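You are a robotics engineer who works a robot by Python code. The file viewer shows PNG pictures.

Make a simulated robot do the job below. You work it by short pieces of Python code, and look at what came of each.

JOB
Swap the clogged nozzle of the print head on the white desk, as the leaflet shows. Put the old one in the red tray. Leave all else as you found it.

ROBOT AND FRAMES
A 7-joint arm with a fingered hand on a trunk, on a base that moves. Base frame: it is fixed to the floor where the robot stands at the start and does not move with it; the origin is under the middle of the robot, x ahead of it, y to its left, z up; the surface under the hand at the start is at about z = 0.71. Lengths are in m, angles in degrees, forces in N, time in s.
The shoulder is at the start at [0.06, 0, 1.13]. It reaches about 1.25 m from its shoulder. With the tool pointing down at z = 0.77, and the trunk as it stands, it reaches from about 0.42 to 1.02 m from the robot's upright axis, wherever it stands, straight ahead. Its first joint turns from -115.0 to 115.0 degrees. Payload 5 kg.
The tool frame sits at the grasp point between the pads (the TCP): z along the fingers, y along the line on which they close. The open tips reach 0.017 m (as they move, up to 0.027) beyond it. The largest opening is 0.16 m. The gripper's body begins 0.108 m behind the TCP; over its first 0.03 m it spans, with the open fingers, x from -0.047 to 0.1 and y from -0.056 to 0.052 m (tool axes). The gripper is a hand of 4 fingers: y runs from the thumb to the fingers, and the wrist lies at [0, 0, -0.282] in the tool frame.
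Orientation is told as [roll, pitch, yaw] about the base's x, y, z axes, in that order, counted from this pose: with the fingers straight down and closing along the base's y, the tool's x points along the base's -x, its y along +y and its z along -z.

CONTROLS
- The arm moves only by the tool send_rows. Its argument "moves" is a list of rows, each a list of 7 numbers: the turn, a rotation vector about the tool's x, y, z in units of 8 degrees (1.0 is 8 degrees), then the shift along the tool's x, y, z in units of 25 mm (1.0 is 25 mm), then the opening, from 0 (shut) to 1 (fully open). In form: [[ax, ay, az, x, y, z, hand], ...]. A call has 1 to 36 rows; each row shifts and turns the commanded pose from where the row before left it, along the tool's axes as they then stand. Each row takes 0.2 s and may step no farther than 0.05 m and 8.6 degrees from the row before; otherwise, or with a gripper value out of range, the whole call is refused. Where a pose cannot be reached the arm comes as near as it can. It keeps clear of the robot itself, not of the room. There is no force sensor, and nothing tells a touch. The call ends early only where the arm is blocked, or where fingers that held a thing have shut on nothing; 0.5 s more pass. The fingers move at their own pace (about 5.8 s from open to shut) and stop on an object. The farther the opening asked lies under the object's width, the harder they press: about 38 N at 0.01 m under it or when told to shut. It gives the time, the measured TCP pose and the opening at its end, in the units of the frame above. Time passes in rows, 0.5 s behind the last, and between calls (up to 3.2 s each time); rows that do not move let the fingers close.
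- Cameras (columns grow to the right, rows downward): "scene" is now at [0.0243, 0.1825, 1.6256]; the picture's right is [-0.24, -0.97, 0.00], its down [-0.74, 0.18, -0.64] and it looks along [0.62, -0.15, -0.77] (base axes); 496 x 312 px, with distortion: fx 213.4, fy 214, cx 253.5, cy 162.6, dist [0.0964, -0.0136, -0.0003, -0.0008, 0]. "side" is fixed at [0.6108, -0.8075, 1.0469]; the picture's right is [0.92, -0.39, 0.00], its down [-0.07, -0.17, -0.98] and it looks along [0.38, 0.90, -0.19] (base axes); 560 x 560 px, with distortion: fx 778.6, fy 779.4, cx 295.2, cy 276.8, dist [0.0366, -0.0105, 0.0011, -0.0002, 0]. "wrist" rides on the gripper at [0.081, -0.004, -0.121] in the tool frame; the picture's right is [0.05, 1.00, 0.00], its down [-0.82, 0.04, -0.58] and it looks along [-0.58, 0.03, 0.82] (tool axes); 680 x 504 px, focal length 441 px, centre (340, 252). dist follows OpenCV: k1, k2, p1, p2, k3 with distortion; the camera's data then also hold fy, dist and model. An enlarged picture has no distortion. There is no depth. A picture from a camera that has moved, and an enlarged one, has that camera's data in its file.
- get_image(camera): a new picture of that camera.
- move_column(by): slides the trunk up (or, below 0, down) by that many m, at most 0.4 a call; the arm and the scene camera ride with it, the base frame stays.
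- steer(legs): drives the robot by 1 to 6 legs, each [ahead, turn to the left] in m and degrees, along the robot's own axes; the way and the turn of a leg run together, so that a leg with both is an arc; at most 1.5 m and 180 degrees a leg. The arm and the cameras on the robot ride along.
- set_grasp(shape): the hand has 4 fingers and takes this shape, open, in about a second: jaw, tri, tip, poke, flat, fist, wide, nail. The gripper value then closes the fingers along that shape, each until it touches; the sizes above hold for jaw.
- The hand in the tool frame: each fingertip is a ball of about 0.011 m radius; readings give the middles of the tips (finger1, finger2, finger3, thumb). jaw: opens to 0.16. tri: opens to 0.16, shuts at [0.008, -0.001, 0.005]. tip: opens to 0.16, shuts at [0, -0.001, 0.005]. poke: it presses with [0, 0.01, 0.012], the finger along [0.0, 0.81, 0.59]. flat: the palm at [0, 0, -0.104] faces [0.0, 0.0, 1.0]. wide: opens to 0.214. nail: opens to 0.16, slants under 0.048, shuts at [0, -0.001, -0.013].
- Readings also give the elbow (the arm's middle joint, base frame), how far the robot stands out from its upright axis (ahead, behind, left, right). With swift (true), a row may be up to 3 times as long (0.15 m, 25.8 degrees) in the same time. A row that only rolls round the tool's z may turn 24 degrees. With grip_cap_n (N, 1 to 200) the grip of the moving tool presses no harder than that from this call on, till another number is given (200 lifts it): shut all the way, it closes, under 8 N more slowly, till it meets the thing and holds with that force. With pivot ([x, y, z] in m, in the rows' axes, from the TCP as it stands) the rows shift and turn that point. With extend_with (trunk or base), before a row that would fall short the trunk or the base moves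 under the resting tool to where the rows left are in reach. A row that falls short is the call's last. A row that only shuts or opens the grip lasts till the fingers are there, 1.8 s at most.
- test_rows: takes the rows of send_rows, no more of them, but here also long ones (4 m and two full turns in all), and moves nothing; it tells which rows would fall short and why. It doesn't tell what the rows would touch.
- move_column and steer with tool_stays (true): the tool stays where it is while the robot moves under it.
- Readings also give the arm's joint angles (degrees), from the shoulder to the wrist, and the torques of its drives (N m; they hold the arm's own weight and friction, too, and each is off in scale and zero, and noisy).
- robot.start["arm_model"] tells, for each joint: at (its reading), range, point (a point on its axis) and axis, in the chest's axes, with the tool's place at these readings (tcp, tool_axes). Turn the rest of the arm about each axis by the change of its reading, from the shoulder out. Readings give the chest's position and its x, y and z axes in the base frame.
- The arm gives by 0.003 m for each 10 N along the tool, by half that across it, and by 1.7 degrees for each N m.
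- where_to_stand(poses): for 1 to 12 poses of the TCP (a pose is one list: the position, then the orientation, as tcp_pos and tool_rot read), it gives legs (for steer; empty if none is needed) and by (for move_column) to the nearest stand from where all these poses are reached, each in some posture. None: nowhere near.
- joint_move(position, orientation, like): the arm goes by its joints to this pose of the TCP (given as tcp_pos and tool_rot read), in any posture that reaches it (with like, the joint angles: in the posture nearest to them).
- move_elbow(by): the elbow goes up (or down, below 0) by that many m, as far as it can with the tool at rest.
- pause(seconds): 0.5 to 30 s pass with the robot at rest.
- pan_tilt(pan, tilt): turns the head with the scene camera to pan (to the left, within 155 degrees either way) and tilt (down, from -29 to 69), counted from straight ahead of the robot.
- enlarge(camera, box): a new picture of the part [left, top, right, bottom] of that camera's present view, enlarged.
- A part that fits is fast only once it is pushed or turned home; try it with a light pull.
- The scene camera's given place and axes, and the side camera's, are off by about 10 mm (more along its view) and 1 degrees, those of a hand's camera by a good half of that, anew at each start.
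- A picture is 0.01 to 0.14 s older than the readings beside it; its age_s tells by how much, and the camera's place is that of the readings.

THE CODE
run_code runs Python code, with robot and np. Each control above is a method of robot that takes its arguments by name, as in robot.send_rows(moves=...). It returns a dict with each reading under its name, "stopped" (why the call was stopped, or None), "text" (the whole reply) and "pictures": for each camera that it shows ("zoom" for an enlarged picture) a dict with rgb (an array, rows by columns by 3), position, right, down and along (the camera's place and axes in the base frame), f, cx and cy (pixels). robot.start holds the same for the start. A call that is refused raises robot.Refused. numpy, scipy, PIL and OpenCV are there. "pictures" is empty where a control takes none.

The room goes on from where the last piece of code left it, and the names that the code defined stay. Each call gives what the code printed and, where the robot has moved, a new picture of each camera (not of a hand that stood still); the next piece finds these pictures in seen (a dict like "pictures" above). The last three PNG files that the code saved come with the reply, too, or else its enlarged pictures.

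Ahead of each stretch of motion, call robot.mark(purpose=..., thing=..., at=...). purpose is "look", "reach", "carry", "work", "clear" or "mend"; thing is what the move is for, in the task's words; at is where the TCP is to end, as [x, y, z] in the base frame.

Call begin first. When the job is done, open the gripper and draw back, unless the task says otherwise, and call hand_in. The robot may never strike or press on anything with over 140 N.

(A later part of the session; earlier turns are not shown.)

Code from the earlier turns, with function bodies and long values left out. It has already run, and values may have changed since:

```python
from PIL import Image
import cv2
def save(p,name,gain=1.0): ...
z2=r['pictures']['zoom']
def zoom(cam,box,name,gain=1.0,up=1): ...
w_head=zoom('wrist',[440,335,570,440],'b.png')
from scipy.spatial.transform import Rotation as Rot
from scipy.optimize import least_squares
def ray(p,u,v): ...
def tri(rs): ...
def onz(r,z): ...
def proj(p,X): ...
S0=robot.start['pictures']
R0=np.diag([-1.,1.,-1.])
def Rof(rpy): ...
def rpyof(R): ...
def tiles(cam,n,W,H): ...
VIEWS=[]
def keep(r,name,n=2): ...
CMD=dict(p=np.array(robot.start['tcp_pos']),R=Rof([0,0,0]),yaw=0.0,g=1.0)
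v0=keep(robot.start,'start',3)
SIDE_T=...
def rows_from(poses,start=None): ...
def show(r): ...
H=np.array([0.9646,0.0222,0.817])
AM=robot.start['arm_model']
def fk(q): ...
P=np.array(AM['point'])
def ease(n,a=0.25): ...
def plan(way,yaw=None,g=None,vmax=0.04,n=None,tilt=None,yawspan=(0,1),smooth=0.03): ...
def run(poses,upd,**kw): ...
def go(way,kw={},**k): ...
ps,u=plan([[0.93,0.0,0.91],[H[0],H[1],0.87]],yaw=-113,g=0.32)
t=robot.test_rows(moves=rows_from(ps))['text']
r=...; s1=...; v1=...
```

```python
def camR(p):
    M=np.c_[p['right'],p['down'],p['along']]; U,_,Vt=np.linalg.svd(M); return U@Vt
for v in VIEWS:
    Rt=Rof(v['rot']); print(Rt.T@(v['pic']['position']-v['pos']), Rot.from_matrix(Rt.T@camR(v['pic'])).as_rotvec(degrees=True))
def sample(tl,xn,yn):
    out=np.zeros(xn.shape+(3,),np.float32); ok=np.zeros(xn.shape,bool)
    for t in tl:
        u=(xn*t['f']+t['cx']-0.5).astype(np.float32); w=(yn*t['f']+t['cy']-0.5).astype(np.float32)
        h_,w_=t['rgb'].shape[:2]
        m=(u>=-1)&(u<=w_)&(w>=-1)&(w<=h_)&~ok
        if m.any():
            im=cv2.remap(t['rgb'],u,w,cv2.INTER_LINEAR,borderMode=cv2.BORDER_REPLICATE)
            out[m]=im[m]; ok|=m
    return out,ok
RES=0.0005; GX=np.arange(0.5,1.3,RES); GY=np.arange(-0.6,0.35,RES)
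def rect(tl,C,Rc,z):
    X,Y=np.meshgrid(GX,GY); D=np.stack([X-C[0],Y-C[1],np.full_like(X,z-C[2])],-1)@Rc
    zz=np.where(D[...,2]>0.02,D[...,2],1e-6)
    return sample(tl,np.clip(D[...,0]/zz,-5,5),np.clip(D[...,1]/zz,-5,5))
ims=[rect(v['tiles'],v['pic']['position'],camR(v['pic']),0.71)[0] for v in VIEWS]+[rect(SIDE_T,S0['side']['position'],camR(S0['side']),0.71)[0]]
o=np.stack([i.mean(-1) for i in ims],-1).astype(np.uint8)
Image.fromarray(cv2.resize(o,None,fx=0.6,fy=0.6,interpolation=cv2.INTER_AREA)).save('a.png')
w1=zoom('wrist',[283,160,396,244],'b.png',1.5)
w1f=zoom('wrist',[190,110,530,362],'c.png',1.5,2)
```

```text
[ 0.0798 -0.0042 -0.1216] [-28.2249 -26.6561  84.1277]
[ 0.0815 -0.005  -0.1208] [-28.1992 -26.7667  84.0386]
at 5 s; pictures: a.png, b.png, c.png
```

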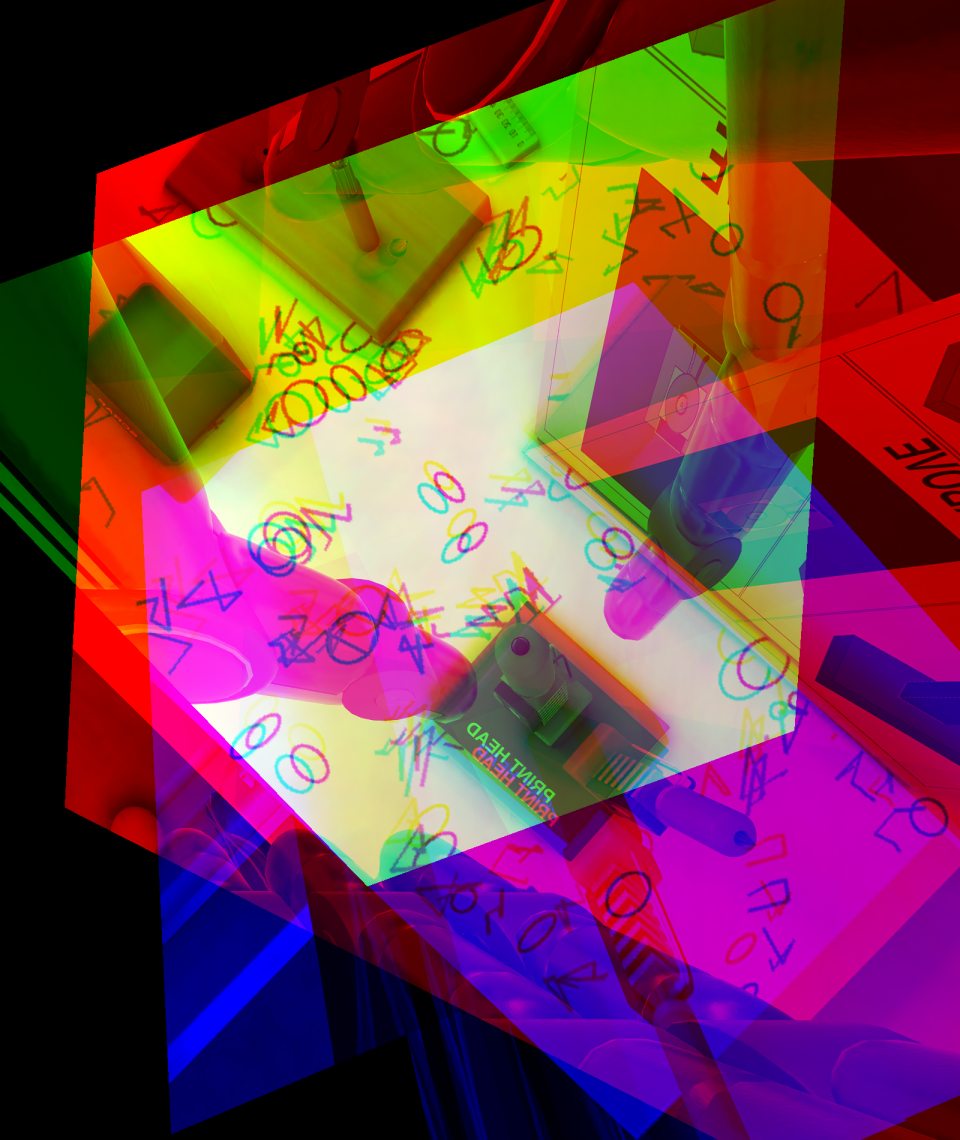

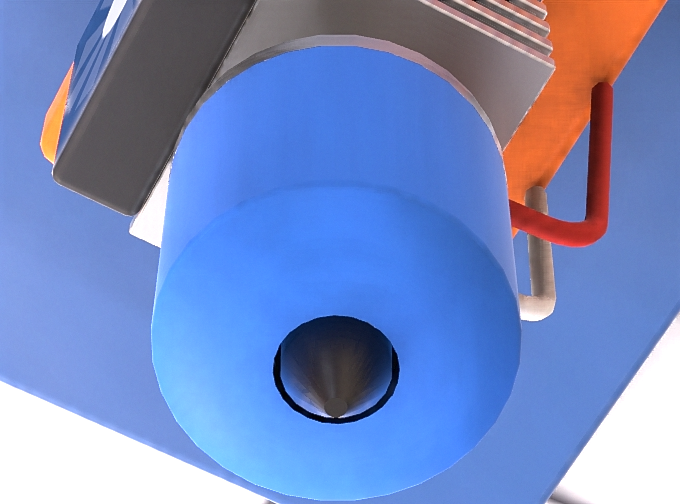

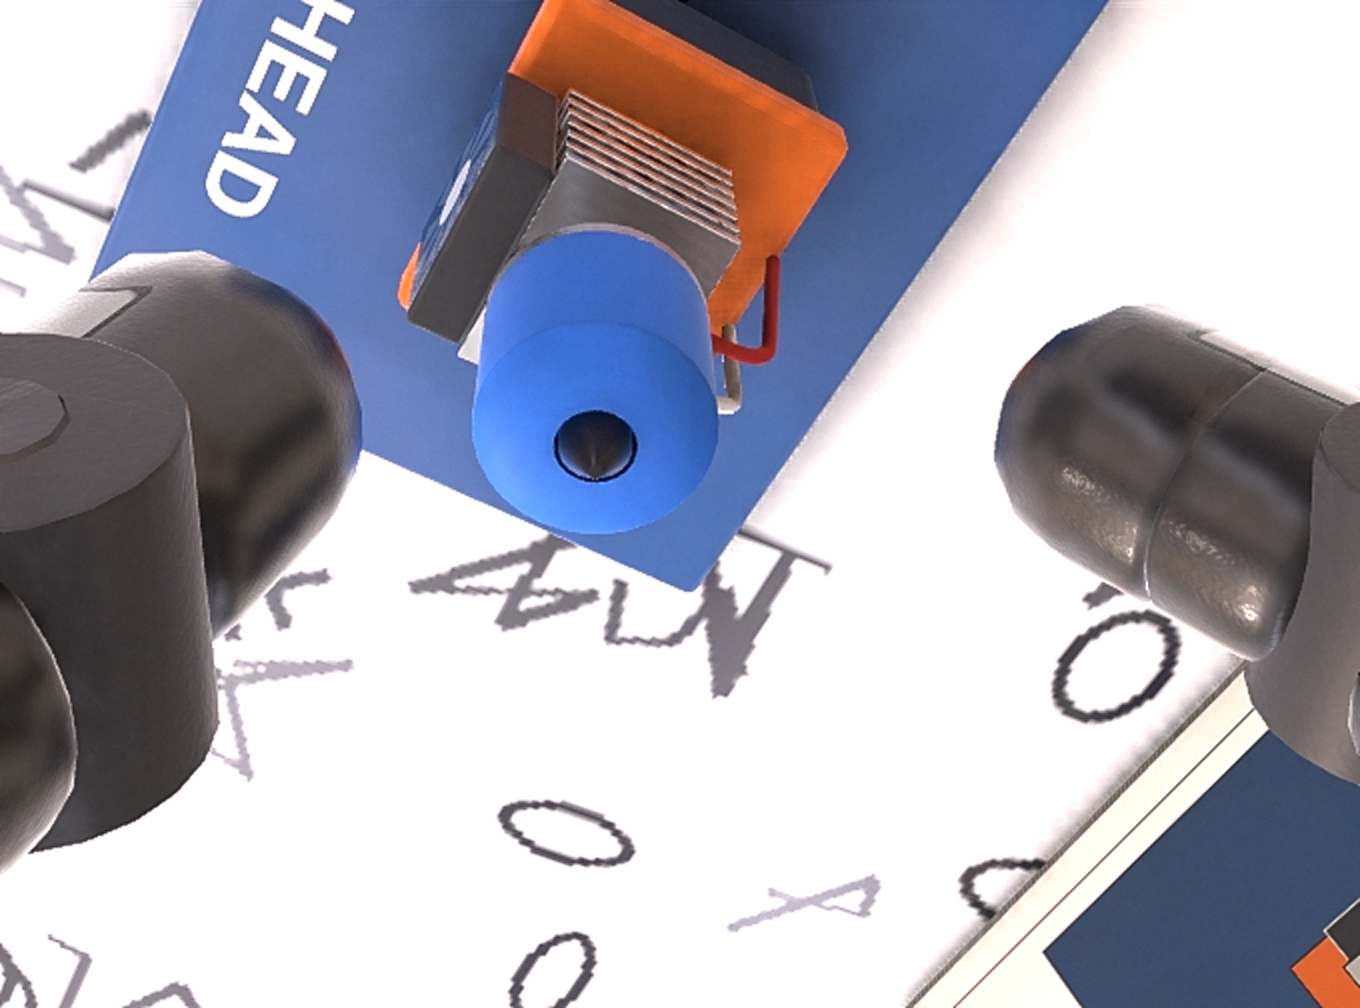

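```python
CAL=dict(w=np.zeros(6),s=np.zeros(6),z=0.71,pv={})
def adj(C,Rc,d): return C+Rc@d[:3], Rc@Rot.from_rotvec(d[3:]).as_matrix()
SIDEV=dict(name='side',pic=S0['side'],tiles=SIDE_T)
def campose(v,cal=None):
    cal=cal or CAL; C=np.array(v['pic']['position']);Rc=camR(v['pic'])
    if v['name']=='side': return adj(C,Rc,cal['s'])
    C,Rc=adj(C,Rc,cal['w'])
    return adj(C,Rc,cal['pv'].get(v['name'],np.zeros(6)))
def nrm(v,X,cal=None):
    C,Rc=campose(v,cal); D=(np.array(X)-C)@Rc; return D[...,:2]/D[...,2:]
def npx(p,u,w): return np.array([(u-p['cx'])/p['f'],(w-p['cy'])/p['f']])
def VN(n): return SIDEV if n=='side' else [v for v in VIEWS if v['name']==n][0]
def g2(u,w): return np.array([0.5+u/0.6*RES,-0.6+w/0.6*RES,0.71])
PAIRS=[]
for a,b,c in [((433,497),(450,487),(438,475)),((456,547),(473,536),(461,523)),((295,772),(309,763),(300,750)),((601,550),(617,542),(605,530)),((746,674),(764,663),None),((275,412),(295,405),None)]:
    PAIRS.append(('start',nrm(v0,g2(*a))[None],'above sock',nrm(v1,g2(*b))[None]))
    if c: PAIRS.append(('start',nrm(v0,g2(*a))[None],'side',nrm(SIDEV,g2(*c))[None]))
MP=np.array([0.081,-0.0043,-0.121]); MR=Rot.from_rotvec([-28.21,-26.70,84.09],degrees=True).as_matrix()
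def toolpose(pic):
    Rt=camR(pic)@MR.T; return np.array(pic['position'])-Rt@MP,Rt
PTS={'oldtip':[('side',npx(z2,262.5,55)),('start',npx(w_head,382,458)),('above sock',npx(w1,335.5,408))]}
tp,tR=toolpose(v1['pic']); ft=np.array(v1['r']['fingertips'])
KNOWN=[('side',npx(s1,389,219),tp+tR@np.array([0,0.0355,0.0058]),0.001),('side',npx(s1,177,216),tp+tR@np.array([0,-0.0378,0.0038]),0.0015),('above sock',npx(w1f,1108/2,432/2),tp+tR@np.array([0,0.0355,0.0058]),0.001)]
def rayv(v,n,cal=None):
    C,Rc=campose(v,cal); d=np.c_[np.atleast_2d(n),np.ones(len(np.atleast_2d(n)))]@Rc.T; d/=np.linalg.norm(d,axis=1,keepdims=True)
    return C,(d if np.ndim(n)==2 else d[0])
def bundle(sig=0.0003):
    names=[v['name'] for v in VIEWS if any(v['name'] in (p[0],p[2]) for p in PAIRS)]
    def unpack(x): return dict(w=x[:6],s=x[6:12],z=x[12],pv={n:x[13+6*i:19+6*i] for i,n in enumerate(names)})
    def res(x,verbose=False):
        cal=unpack(x); o=[]
        for a,na,b,nb in PAIRS:
            Ca,da=rayv(VN(a),na,cal); Cb,db=rayv(VN(b),nb,cal)
            Xa=Ca+da*((cal['z']-Ca[2])/da[:,2:]); Xb=Cb+db*((cal['z']-Cb[2])/db[:,2:])
            e=(Xa-Xb)[:,:2]; o.append(e.ravel()/sig*min(1,np.sqrt(15/len(na))))
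            if verbose and len(na)>1: print(a,b,len(na),'med mm',np.round(np.median(np.linalg.norm(e,axis=1))*1000,2))
        for k,ob in PTS.items():
            rs=[rayv(VN(n),m,cal) for n,m in ob]; X,e=tri(rs)
            for C,d in rs: o.append(np.cross(X-C,d)/0.0002)
            if verbose: print(k,X,e)
        for n,m,X,s in KNOWN:
            C,d=rayv(VN(n),m,cal); e=(X-C)-((X-C)@d)*d; o.append(e/s)
            if verbose: print('known',n,e*1000)
        o+= [x[:3]/0.006,x[3:6]/0.012,x[6:9]/0.012,x[9:12]/0.02,[(x[12]-0.71)/0.01]]
        for n in names: o+=[cal['pv'][n][:3]/0.0003,cal['pv'][n][3:]/0.0006]
        return np.concatenate(o)
    x0=np.r_[CAL['w'],CAL['s'],CAL['z'],np.concatenate([CAL['pv'].get(n,np.zeros(6)) for n in names])]
    s=least_squares(res,x0,loss='soft_l1',x_scale=0.001)
    CAL.update(unpack(s.x)); res(s.x,True)
    sd=np.sqrt(np.diag(np.linalg.inv(s.jac.T@s.jac)))
    print('w',CAL['w']*1000,'+-',sd[:6]*1000,'\ns',CAL['s']*1000,'z',CAL['z'],sd[12])
    for n in names: print(' pv',n,np.round(CAL['pv'][n]*1000,2))
bundle(0.001)
def feat(v):
    C,Rc=campose(v); im,ok=rect(v['tiles'],C,Rc,CAL['z']); g=im.mean(-1)
    bg=cv2.morphologyEx(cv2.GaussianBlur(g,(0,0),1.5),cv2.MORPH_CLOSE,np.ones((35,35),np.uint8))
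    sat=(im.max(-1)-im.min(-1))/(im.max(-1)+20)
    good=ok&(bg>110)&(cv2.GaussianBlur(sat,(0,0),3)<0.16)&(cv2.GaussianBlur(im[...,2]-im[...,1],(0,0),4)>-3.5)
    return cv2.GaussianBlur(1-g/(bg+1),(0,0),1.2).astype(np.float32),good
def match(va,vb,Fa,Fb,sr=8,h=30):
    (A,ma),(B,mb)=Fa,Fb; na=[];nb=[]
    m=cv2.erode((ma&mb).astype(np.uint8),np.ones((2*h+5,2*h+5),np.uint8))
    for y in range(h+sr,len(GY)-h-sr,25):
        for x in range(h+sr,len(GX)-h-sr,25):
            if not m[y,x]: continue
            T=A[y-h:y+h,x-h:x+h]
            if T.std()<0.06: continue
            gy,gx=np.gradient(T); ev=np.linalg.eigvalsh([[np.sum(gx*gx),np.sum(gx*gy)],[np.sum(gx*gy),np.sum(gy*gy)]])
            if ev[0]<0.3*ev[1]: continue
            c=cv2.matchTemplate(B[y-h-sr:y+h+sr,x-h-sr:x+h+sr],T,cv2.TM_CCOEFF_NORMED)
            j,i=np.unravel_index(c.argmax(),c.shape)
            if c[j,i]<0.85 or min(i,j)==0 or max(i,j)==2*sr: continue
            dx=i-sr+0.5*(c[j,i-1]-c[j,i+1])/(c[j,i-1]-2*c[j,i]+c[j,i+1]); dy=j-sr+0.5*(c[j-1,i]-c[j+1,i])/(c[j-1,i]-2*c[j,i]+c[j+1,i])
            na.append([GX[x],GY[y],CAL['z']]); nb.append([GX[x]+dx*RES,GY[y]+dy*RES,CAL['z']])
    if len(na)<3: return None
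    return (va['name'],nrm(va,np.array(na)),vb['name'],nrm(vb,np.array(nb)))
FE={}
def rematch(vs,sr=8):
    global PAIRS
    for v in vs: FE[v['name']]=feat(v)
    PAIRS=[p for p in (match(vs[i],vs[j],FE[vs[i]['name']],FE[vs[j]['name']],sr) for i in range(len(vs)) for j in range(i+1,len(vs))) if p]
for it in range(2):
    rematch([v0,v1,SIDEV],12); bundle()
print(toolpose(v0['pic'])[0],toolpose(v1['pic'])[0],rpyof(toolpose(v0['pic'])[1]),rpyof(toolpose(v1['pic'])[1]))
```

```text
oldtip [0.9497 0.0012 0.8303] [0.0002, 0.0002, 0.0001]
known side [ 0.2107 -0.352  -1.0961]
known side [-0.9141  0.5079  0.6952]
known above sock [-0.2964 -0.9704  0.6301]
w [-5.3218  3.4477  6.1478 -3.9725 -7.434   2.7993] +- [1.1012 1.3428 2.2998 2.4641 2.4875 3.3119] 
s [ -6.3841  -4.9438  -4.0395   2.8122   0.4788 -11.3994] z 0.7121379894566893 0.0015053456736667597
 pv start [-0.02 -0.13  0.12  0.54 -0.06 -0.03]
 pv above sock [ 0.01  0.14 -0.1  -0.57  0.04  0.04]
start above sock 117 med mm 0.1
start side 133 med mm 0.14
above sock side 36 med mm 0.15
oldtip [0.9496 0.0004 0.8303] [0.0001, 0.0001, 0.0001]
known side [-0.0326 -0.1208 -0.6038]
known side [-1.4161  0.6309  0.4301]
known above sock [ 0.3215 -0.4539  0.3392]
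w [-5.2421  4.631   8.153  -1.0142 -7.1556  4.9945] +- [0.977  0.7959 1.4273 0.6805 1.8352 2.5582] 
s [ 0.4723 -2.5573 -1.7324  5.3166 -6.273  -0.3566] z 0.7117487793842918 0.0010195437195458662
 pv start [-0.01 -0.01  0.   -0.37 -0.07 -0.03]
 pv above sock [-0.    0.02  0.01  0.36  0.05  0.05]
start above sock 115 med mm 0.06
start side 158 med mm 0.05
above sock side 51 med mm 0.05
oldtip [0.9496 0.0005 0.8302] [0.0001, 0.0001, 0.0001]
known side [-0.0505 -0.1195 -0.636 ]
known side [-1.4062  0.6181  0.3899]
known above sock [ 0.2819 -0.5317  0.3878]
w [-5.3098  4.5539  7.9515 -1.0054 -7.0175  4.8144] +- [0.9747 0.8037 1.408  0.6993 1.8331 2.5599] 
s [ 0.639  -2.5436 -2.1363  5.3781 -6.4502 -0.2431] z 0.7116755194852794 0.001034619362273343
 pv start [-0.01 -0.02  0.01 -0.42 -0.09 -0.04]
 pv above sock [-0.    0.03  0.    0.41  0.07  0.05]
[ 0.6101 -0.19    0.9821] [0.9653 0.0229 0.8705] [ 0.0451  0.0229 -0.0209] [  -0.059     0.0584 -112.9727]
at 5 s; pictures: none, as the robot has not moved
```

```python
sc=zoom('scene',[215,92,285,146],'a.png',2.0,2)
H=np.array([0.9496,0.0005,0.8302])
print('tip',proj(sc,H)*2,'finger',proj(sc,tp+tR@ft[1])*2,'thumb',proj(sc,tp+tR@ft[3])*2, 'f3',proj(sc,tp+tR@ft[2])*2)
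def side_at(p,u,w,XY=None):
    """point on the vertical plane through XY facing the side camera -> lateral offset mm, z"""
    XY=H if XY is None else XY
    C,d=rayv(SIDEV,npx(p,u,w)); n=np.r_[XY[:2]-C[:2],0]; n/=np.linalg.norm(n)
    X=C+d*((np.r_[XY[:2],0]-C)@n)/(d@n); rt=np.array([n[1],-n[0],0])
    return round(float((X-np.r_[XY[:2],0])@rt*1000),2),round(float(X[2]),4)
for nme,uv in dict(tip=(262.5,55),shL=(208,90),shR=(317,90),botL=(208,180),botR=(316,180),holeL=(244,73),holeR=(280,73)).items(): print(nme,side_at(z2,*uv))
wn1=zoom('wrist',[283,420,396,504],'b.png',1.3)
```

```text
tip [446.7647 381.7897] finger [405.3126 266.4474] thumb [374.5064 359.4099] f3 [496.0892 137.9377]
tip (-0.04, 0.8303)
shL (-13.55, 0.8214)
shR (13.46, 0.8214)
botL (-13.63, 0.7983)
botR (13.26, 0.7983)
holeL (-4.62, 0.8257)
holeR (4.29, 0.8257)
at 5 s; pictures: a.png, b.png
```

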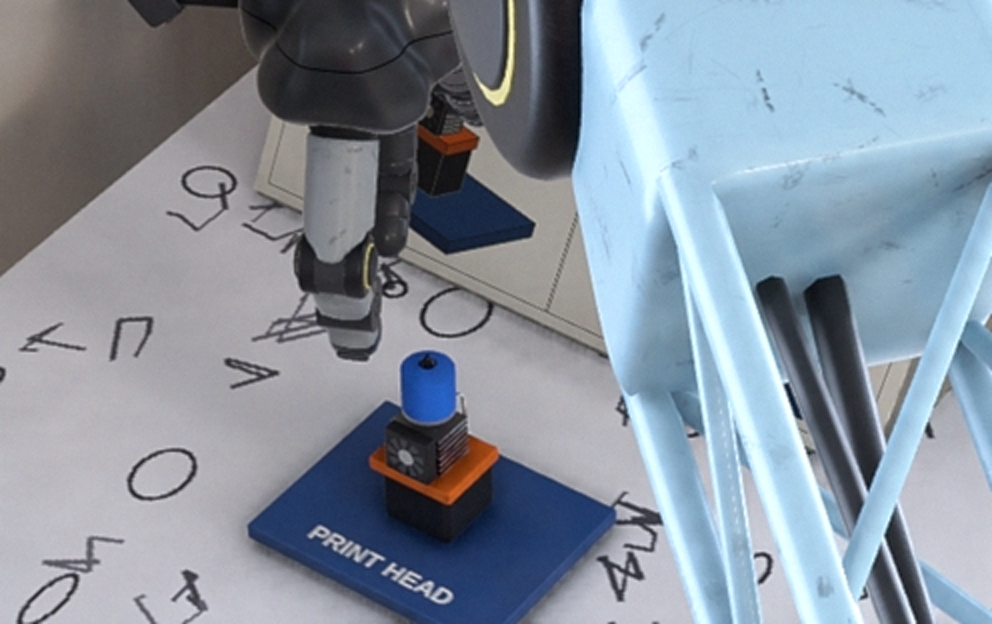

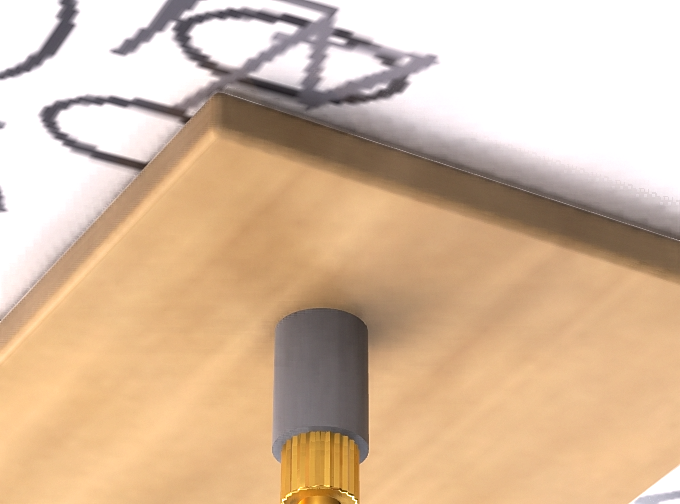

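```python
CMD['p']=CMD['p']+np.array([0.0009,0.0005,0.0005])
PIN=np.array([0,-0.0012,0.005])
def tcp_for(X,yaw,off=None): return np.array(X)-Rof([0,0,yaw])@(PIN if off is None else off)
G=tcp_for([H[0],H[1],0.815],-113)
robot.mark(purpose='reach',thing='sock',at=G.tolist())
r=go([G+[0,0,0.03],G],vmax=0.015,g=0.27); show(r); v2=keep(r,'at sock',3)
print(toolpose(v2['pic'])[0],rpyof(toolpose(v2['pic'])[1]))
SB=[250,290,344,384]
s2=zoom('side',SB,'a.png',1.3,2)
w2=zoom('wrist',[250,140,476,308],'b.png',1.5,2)
```

```text
stopped None
time_s 6.5
tcp_pos [0.9515, -0.0006, 0.8201]
tool_rot [-0.1, 0.1, -113.0]
width 0.0428
fingertips [[0.03, 0.1215, -0.0122], [0.0001, 0.0321, 0.0058], [-0.0301, 0.1209, -0.0123], [-0.0001, -0.034, 0.004]]
joint angles [-0.6, 65.4, -1.6, 55.1, 1.8, 59.5, 22.0]
joint torques [2.51, -57.8, -3.32, -11.61, 0.17, -0.34, 0.39]
chest position [0.0004, -0.0006, 1.1309]
cmd [0.9507 0.     0.82  ] [   0.    0. -113.] err mm [ 0.7954 -0.6311  0.1   ]
[ 0.9486 -0.0016  0.8195] [  -0.2261    0.1366 -113.0419]
at 7 s; pictures: scene, wrist, side, a.png, b.png
```

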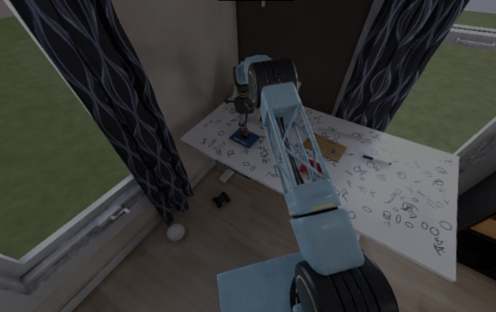

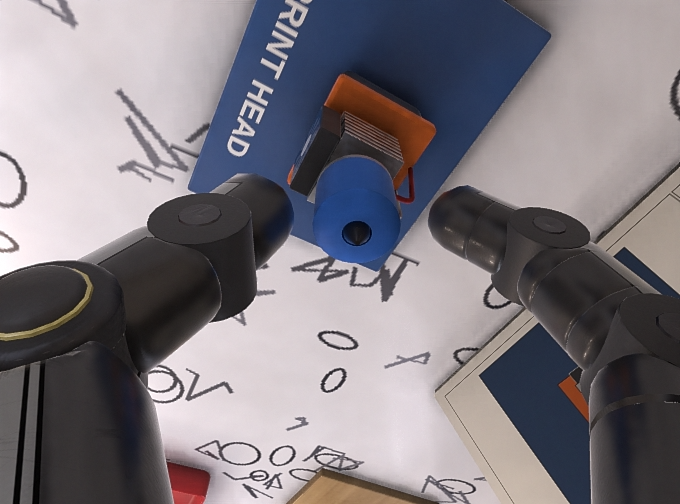

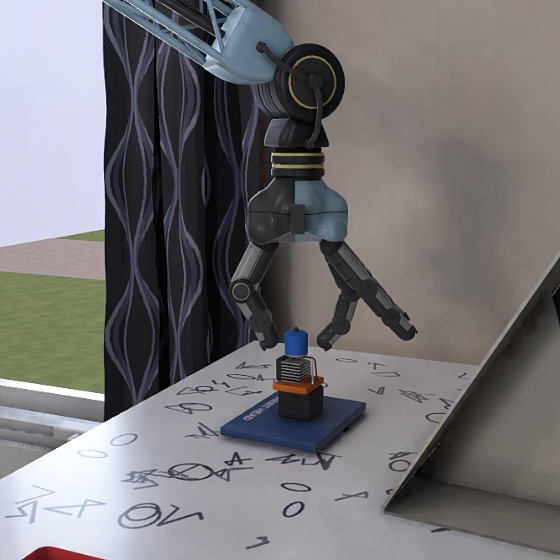

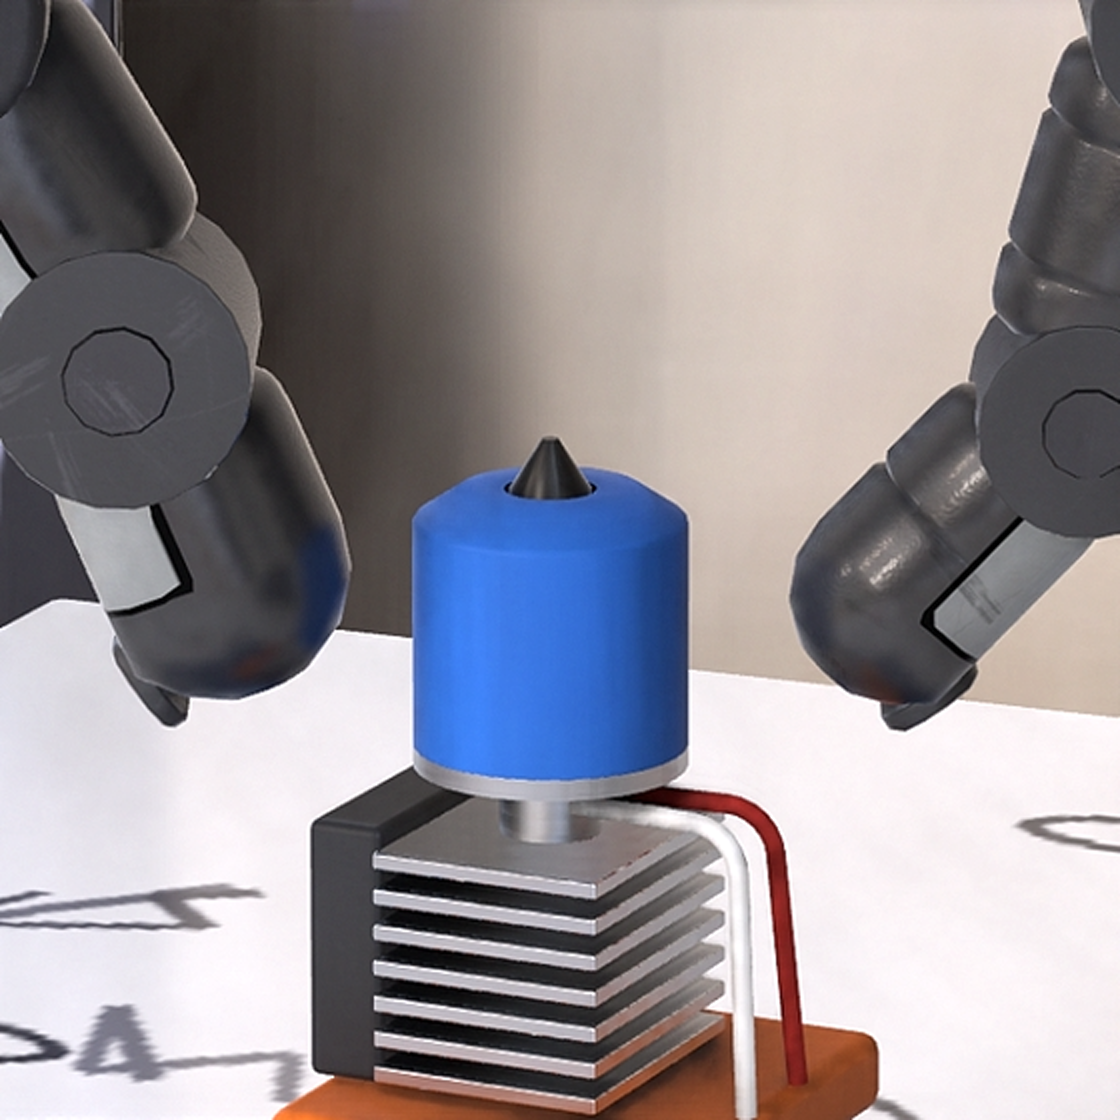

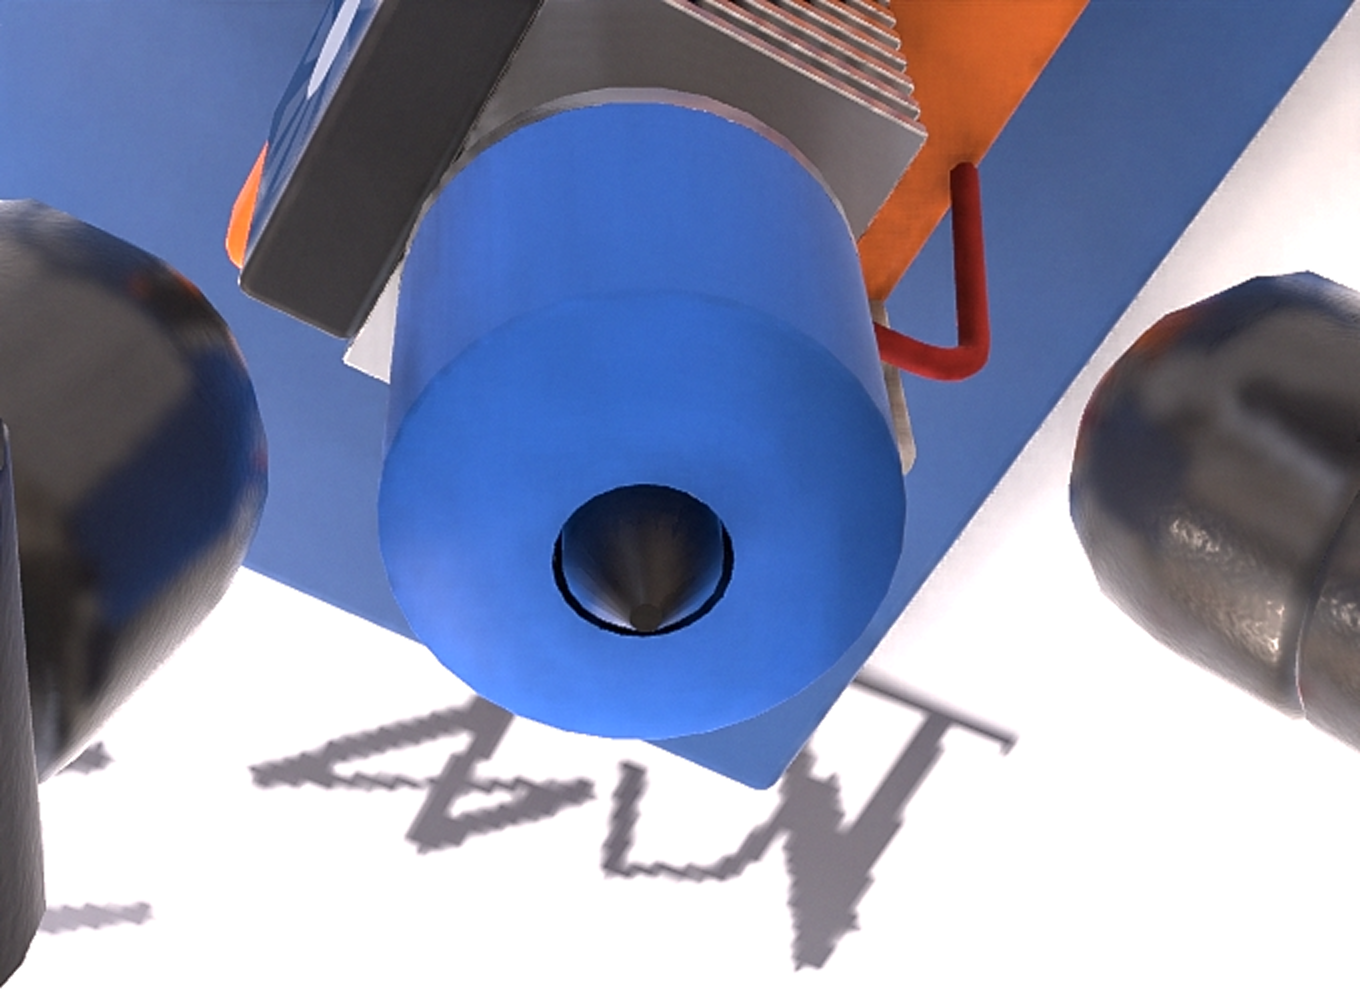

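```python
for p in [v2['pic'],w2,seen['wrist'],robot.get_image(camera='wrist')['pictures']['wrist']]+[q for k,q in r['pictures'].items() if k=='wrist']: print(toolpose(p)[0],rpyof(toolpose(p)[1]))
rr=robot.get_image(camera='wrist'); print(rr.keys(),rr['text'])
# new model: true tool pose per view = commanded + own small offset; mount fitted
for v in (v0,v1): v['cmd']=(v['cmd'][0]+np.array([0.0009,0.0005,0.0005]),v['cmd'][1])
CAL['off']=np.zeros(3); CAL['pv']={}
def truetool(v,cal=None):
    cal=cal or CAL; d=cal['pv'].get(v['name'],np.zeros(6))
    return v['cmd'][0]+cal['off']+d[:3], Rot.from_rotvec(d[3:]).as_matrix()@v['cmd'][1]
def mount(cal=None): return adj(MP,MR,(cal or CAL)['w'])
def campose(v,cal=None):
    cal=cal or CAL
    if v['name']=='side': return adj(np.array(v['pic']['position']),SIDE_R,cal['s'])
    p,R=truetool(v,cal); mp,mR=mount(cal); return p+R@mp,R@mR
SIDE_R=camR(S0['side'])
PTS['oldtip'].append(('at sock',npx(w2,646/2,617/2)))
# fingertip ball centres: (camera view, pixel, hand view, place in the tool, sigma)
KNOWN=[('side',npx(s1,389,219),'above sock',np.array([0,0.0357,0.0058]),0.0007),('above sock',npx(w1f,1108/2,432/2),'above sock',np.array([0,0.0357,0.0058]),0.001),
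('side',npx(s2,896/2,596/2),'at sock',np.array([0,0.0317,0.0058]),0.0007)]
def bundle(sig=0.0002,quiet=False):
    names=[v['name'] for v in VIEWS if any(v['name'] in (p[0],p[2]) for p in PAIRS)]
    def unpack(x): return dict(w=x[:6],s=x[6:12],z=x[12],off=x[13:16],pv={n:x[16+6*i:22+6*i] for i,n in enumerate(names)})
    pre={n:(toolpose(VN(n)['pic']),Rof(VN(n)['rot'])) for n in names}
    def res(x,verbose=False):
        cal=unpack(x); o=[]
        cp={n:campose(VN(n),cal) for n in names+['side']}
        def rv(n,m):
            C,Rc=cp[n]; m2=np.atleast_2d(m); d=np.c_[m2,np.ones(len(m2))]@Rc.T; d/=np.linalg.norm(d,axis=1,keepdims=True); return C,(d if np.ndim(m)==2 else d[0])
        for a,na,b,nb in PAIRS:
            Ca,da=rv(a,na); Cb,db=rv(b,nb)
            Xa=Ca+da*((cal['z']-Ca[2])/da[:,2:]); Xb=Cb+db*((cal['z']-Cb[2])/db[:,2:])
            e=(Xa-Xb)[:,:2]; o.append(e.ravel()/sig*min(1,np.sqrt(15/len(na))))
            if verbose and not quiet: print(a,'|',b,len(na),'med mm',np.round(np.median(np.linalg.norm(e,axis=1))*1000,2))
        for k,ob in PTS.items():
            rs=[rv(n,m) for n,m in ob]; X,e=tri(rs)
            for C,d in rs: o.append(np.cross(X-C,d)/0.0002)
            if verbose: print(k,X,e)
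        for n,m,hv,xt,s in KNOWN:
            p,R=truetool(VN(hv),cal); X=p+R@xt
            C,d=rv(n,m); e=(X-C)-((X-C)@d)*d; o.append(e/s)
            if verbose and not quiet: print('known',n,e*1000)
        o+= [x[:3]/0.006,x[3:6]/0.012,x[6:9]/0.012,x[9:12]/0.02,[(x[12]-0.71)/0.01],x[13:16]/0.002]
        for n in names:
            v=VN(n); p,R=truetool(v,cal); (pc,Rc),Rr=pre[n]; k=v.get('loose',1)
            o+=[cal['pv'][n][:3]/0.0004/k,cal['pv'][n][3:]/0.001/k,(p-v['pos'])/0.0007,Rot.from_matrix(R@Rr.T).as_rotvec()/0.0015,(p-pc)/0.0012,Rot.from_matrix(R@Rc.T).as_rotvec()/0.002]
        return np.concatenate(o)
    x0=np.r_[CAL['w'],CAL['s'],CAL['z'],CAL['off'],np.concatenate([CAL['pv'].get(n,np.zeros(6)) for n in names])]
    s=least_squares(res,x0,loss='soft_l1',f_scale=2,x_scale=0.001)
    CAL.update(unpack(s.x)); res(s.x,True)
    sd=np.sqrt(np.diag(np.linalg.inv(s.jac.T@s.jac)))
    print('w',CAL['w']*1000,'+-',sd[:6]*1000,'\ns',CAL['s']*1000,'z',CAL['z'],sd[12],'off',CAL['off']*1000)
    for n in names: print(' pv',n,np.round(CAL['pv'][n]*1000,2))
bundle(quiet=True)
for it in range(2):
    rematch([v0,v1,v2,SIDEV],10); bundle(quiet=it==0)
def pt(k): return tri([rayv(VN(n),m) for n,m in PTS[k]])[0]
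H=pt('oldtip'); p,R=truetool(v2); print('tip in tool mm',R.T@(H-p)*1000)
```

```text
[ 0.9486 -0.0016  0.8195] [  -0.2261    0.1366 -113.0419]
[ 0.9486 -0.0016  0.8195] [  -0.2261    0.1366 -113.0419]
[ 0.9486 -0.0016  0.8195] [  -0.2261    0.1366 -113.0419]
[ 0.9486 -0.0016  0.8195] [  -0.2261    0.1366 -113.0419]
dict_keys(['stopped', 'text', 'taken', 'pictures']) taken
Traceback (most recent call last):
  File "code12", line 53, in <module>
    bundle(quiet=True)
    ~~~~~~^^^^^^^^^^^^
  File "code12", line 48, in bundle
    s=least_squares(res,x0,loss='soft_l1',f_scale=2,x_scale=0.001)
  File "code12", line 35, in res
    rs=[rv(n,m) for n,m in ob]; X,e=tri(rs)
        ~~^^^^^
  File "code12", line 28, in rv
    C,Rc=cp[n]; m2=np.atleast_2d(m); d=np.c_[m2,np.ones(len(m2))]@Rc.T; d/=np.linalg.norm(d,axis=1,keepdims=True); return C,(d if np.ndim(m)==2 else d[0])
         ~~^^^
KeyError: 'at sock'
at 7 s; pictures: none, as the robot has not moved
```

```python
for it in range(2):
    rematch([v0,v1,v2,SIDEV],14); bundle(quiet=it==0)
def pt(k): return tri([rayv(VN(n),m) for n,m in PTS[k]])[0]
H=pt('oldtip'); p,R=truetool(v2); print('tip in tool mm',R.T@(H-p)*1000)
```

```text
oldtip [ 0.9494 -0.0008  0.83  ] [0.0001, 0.0001, 0.0001, 0.0]
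w [-5.2706  5.0453  9.322  -0.7604 -7.901   5.4614] +- [0.6259 0.6304 0.8129 0.5737 1.3923 1.8881] 
s [-0.1501 -2.0798 -0.953   5.1878 -5.1327 -0.155 ] z 0.7117314417321351 0.0007995574543370634 off [-0.0888 -0.5219 -0.0983]
 pv start [-0.12  0.03 -0.14  0.47 -0.8  -0.71]
 pv above sock [ 0.03  0.3   0.39  1.44 -0.47  0.65]
 pv at sock [ 0.09 -0.37 -0.22  1.51  1.06 -0.06]
start | above sock 112 med mm 0.02
start | at sock 95 med mm 0.03
start | side 160 med mm 0.05
above sock | at sock 102 med mm 0.03
above sock | side 54 med mm 0.05
at sock | side 39 med mm 0.06
oldtip [ 0.9494 -0.0007  0.8299] [0.0001, 0.0001, 0.0001, 0.0001]
known side [ 0.1619 -0.0466  0.1339]
known above sock [ 1.0294 -0.2723  0.2885]
known side [-0.7174  0.2418 -0.312 ]
w [-5.3424  4.9516  9.1158 -0.7295 -7.727   5.2158] +- [0.6272 0.63   0.807  0.5799 1.3919 1.8898] 
s [ 0.0427 -2.2078 -1.5026  5.092  -5.358  -0.2424] z 0.7116293609211595 0.000796373237090708 off [-0.0884 -0.5224 -0.095 ]
 pv start [-0.13  0.03 -0.15  0.36 -0.92 -0.79]
 pv above sock [ 0.03  0.26  0.35  1.43 -0.48  0.63]
 pv at sock [ 0.09 -0.32 -0.18  1.6   0.91  0.03]
tip in tool mm [ -0.4119  -1.2529 -10.2111]
at 7 s; pictures: none, as the robot has not moved
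```

```python
G=CMD['p']+CMD['R']@np.array([-0.0003,-0.0014,0])
robot.mark(purpose='reach',thing='sock',at=G.tolist())
r=run([(G,CMD['R'],0.22),(G,CMD['R'],0.0)],dict(g=0.0),grip_cap_n=25); show(r); v3=keep(r,'sock gripped',3)
s3=zoom('side',SB,'a.png',1.3,2)
WB=[250,140,476,308]
w3=zoom('wrist',WB,'b.png',1.5,2)
```

```text
stopped None
time_s 9.1
tcp_pos [0.9504, 0.0007, 0.8188]
tool_rot [0.0, 0.1, -113.1]
width 0.0223
fingertips [[0.0292, 0.1019, 0.0018], [-0.0002, 0.0201, 0.0055], [-0.0308, 0.1012, 0.0025], [-0.0003, -0.0233, 0.0026]]
joint angles [-0.7, 65.3, -1.6, 55.6, 1.8, 59.1, 22.2]
joint torques [4.02, -61.44, -4.91, -12.56, -0.24, -0.19, 0.38]
chest position [0.0005, -0.0004, 1.1308]
cmd [0.9493 0.0003 0.82  ] [   0.    0. -113.] err mm [ 1.1013  0.398  -1.2   ]
at 9 s; pictures: scene, wrist, side, a.png, b.png
```

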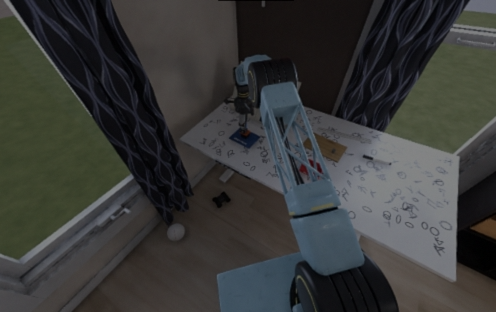

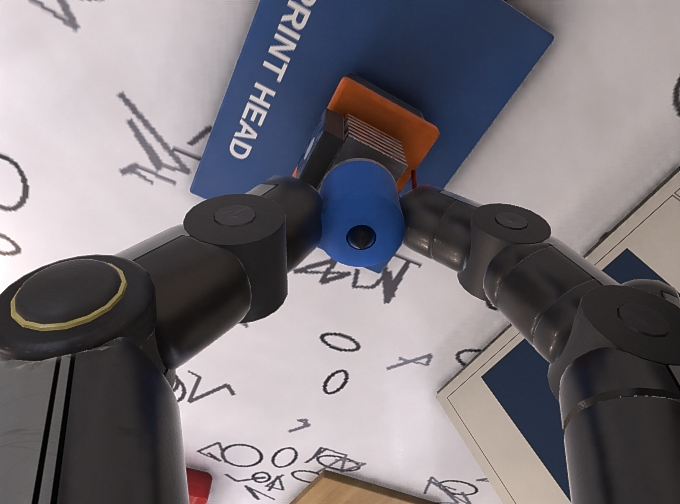

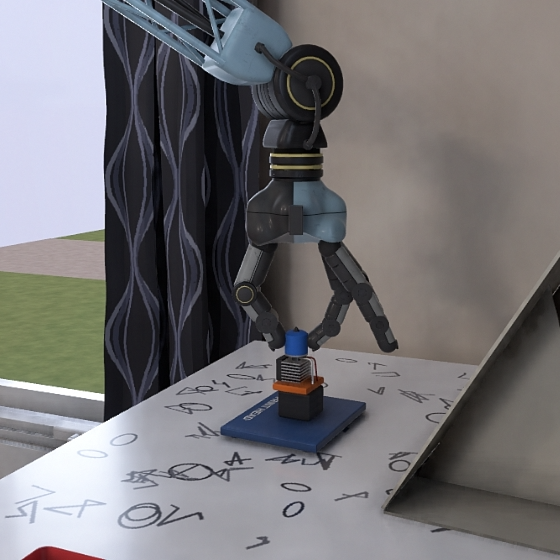

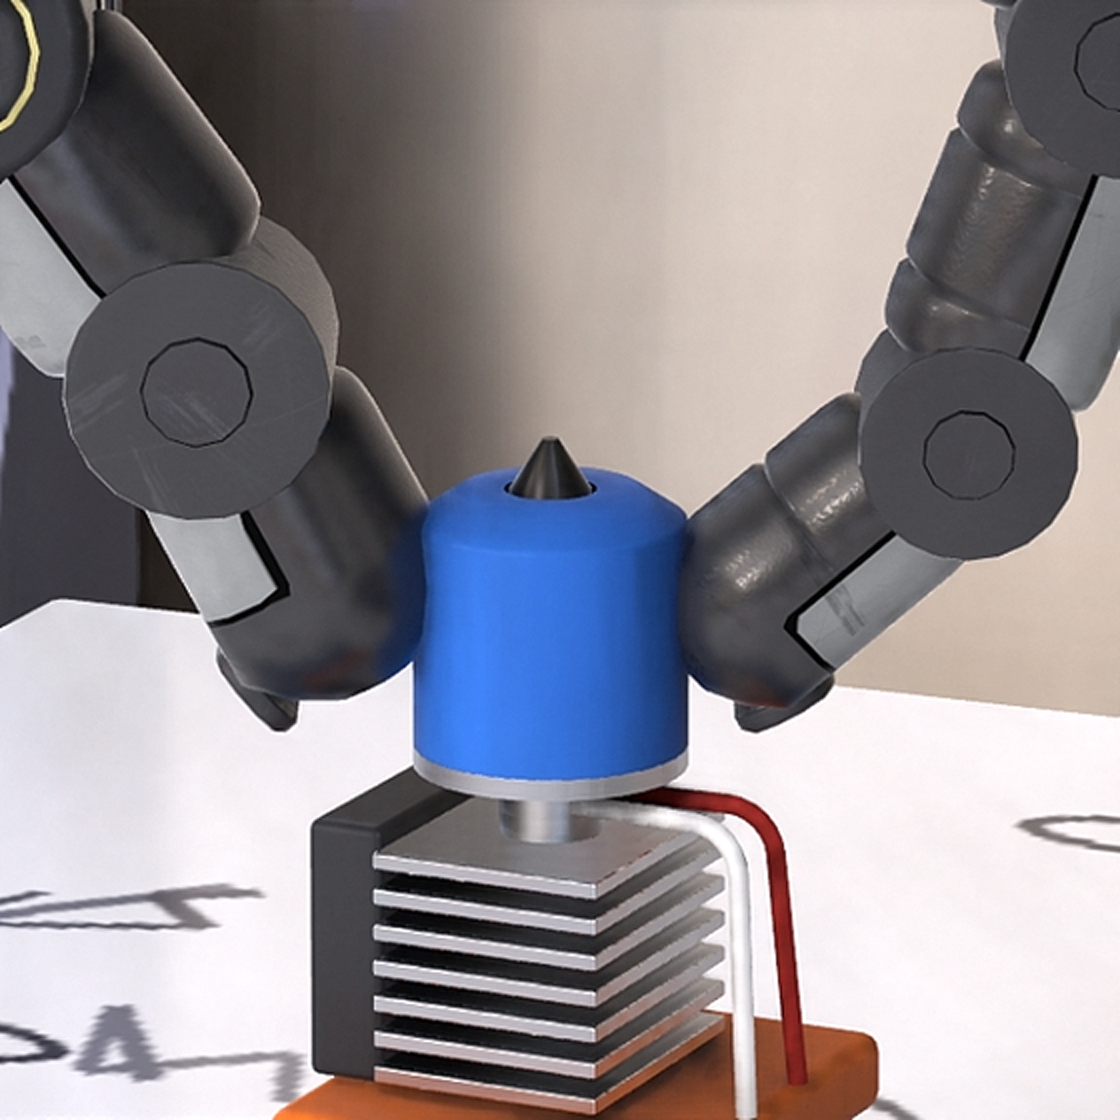

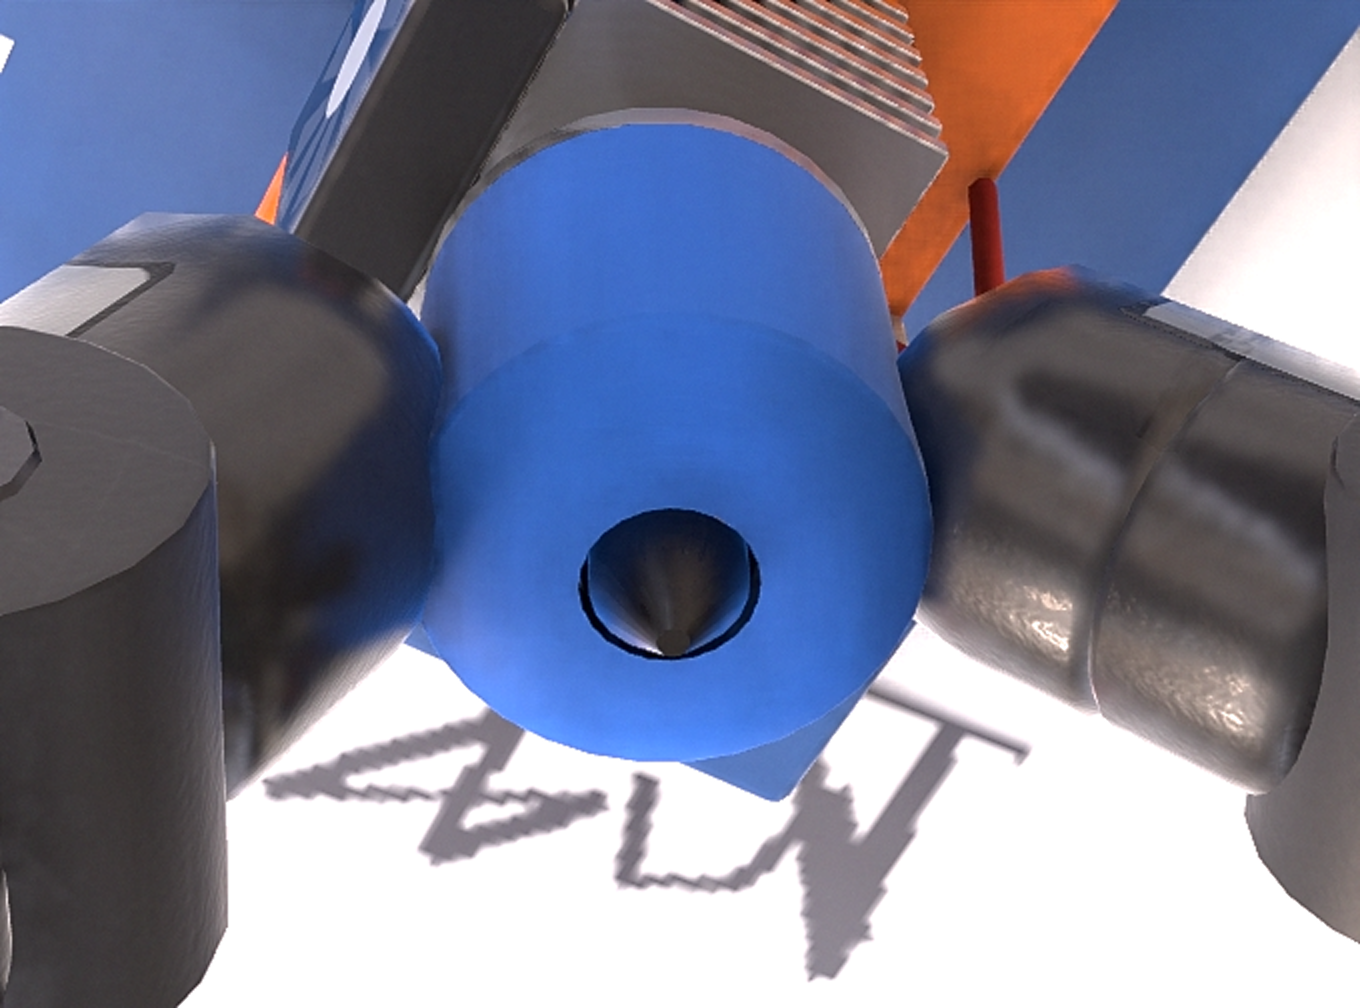

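```python
G_SOCK=CMD['p'].copy()
robot.mark(purpose='work',thing='sock (pull it off)',at=(G_SOCK+[0,0,0.014]).tolist())
r=go([G_SOCK+[0,0,0.014]],vmax=0.003); show(r)
s4=zoom('side',SB,'a.png',1.3,2)
w4=zoom('wrist',WB,'b.png',1.5,1)
```

```text
stopped None
time_s 10.7
tcp_pos [0.9496, 0.0004, 0.8344]
tool_rot [-0.1, 0.1, -113.0]
width 0.0226
fingertips [[0.0295, 0.0962, 0.0032], [-0.0002, 0.0201, 0.0055], [-0.0305, 0.1005, 0.0031], [-0.0003, -0.0233, 0.0026]]
joint angles [-0.7, 64.2, -1.6, 55.8, 1.8, 60.1, 22.1]
joint torques [3.46, -57.88, -4.2, -12.02, 0.11, -0.18, 0.34]
chest position [0.0002, -0.0005, 1.1308]
cmd [0.9493 0.0003 0.834 ] [   0.    0. -113.] err mm [0.3013 0.098  0.4   ]
at 11 s; pictures: scene, wrist, side, a.png, b.png
```

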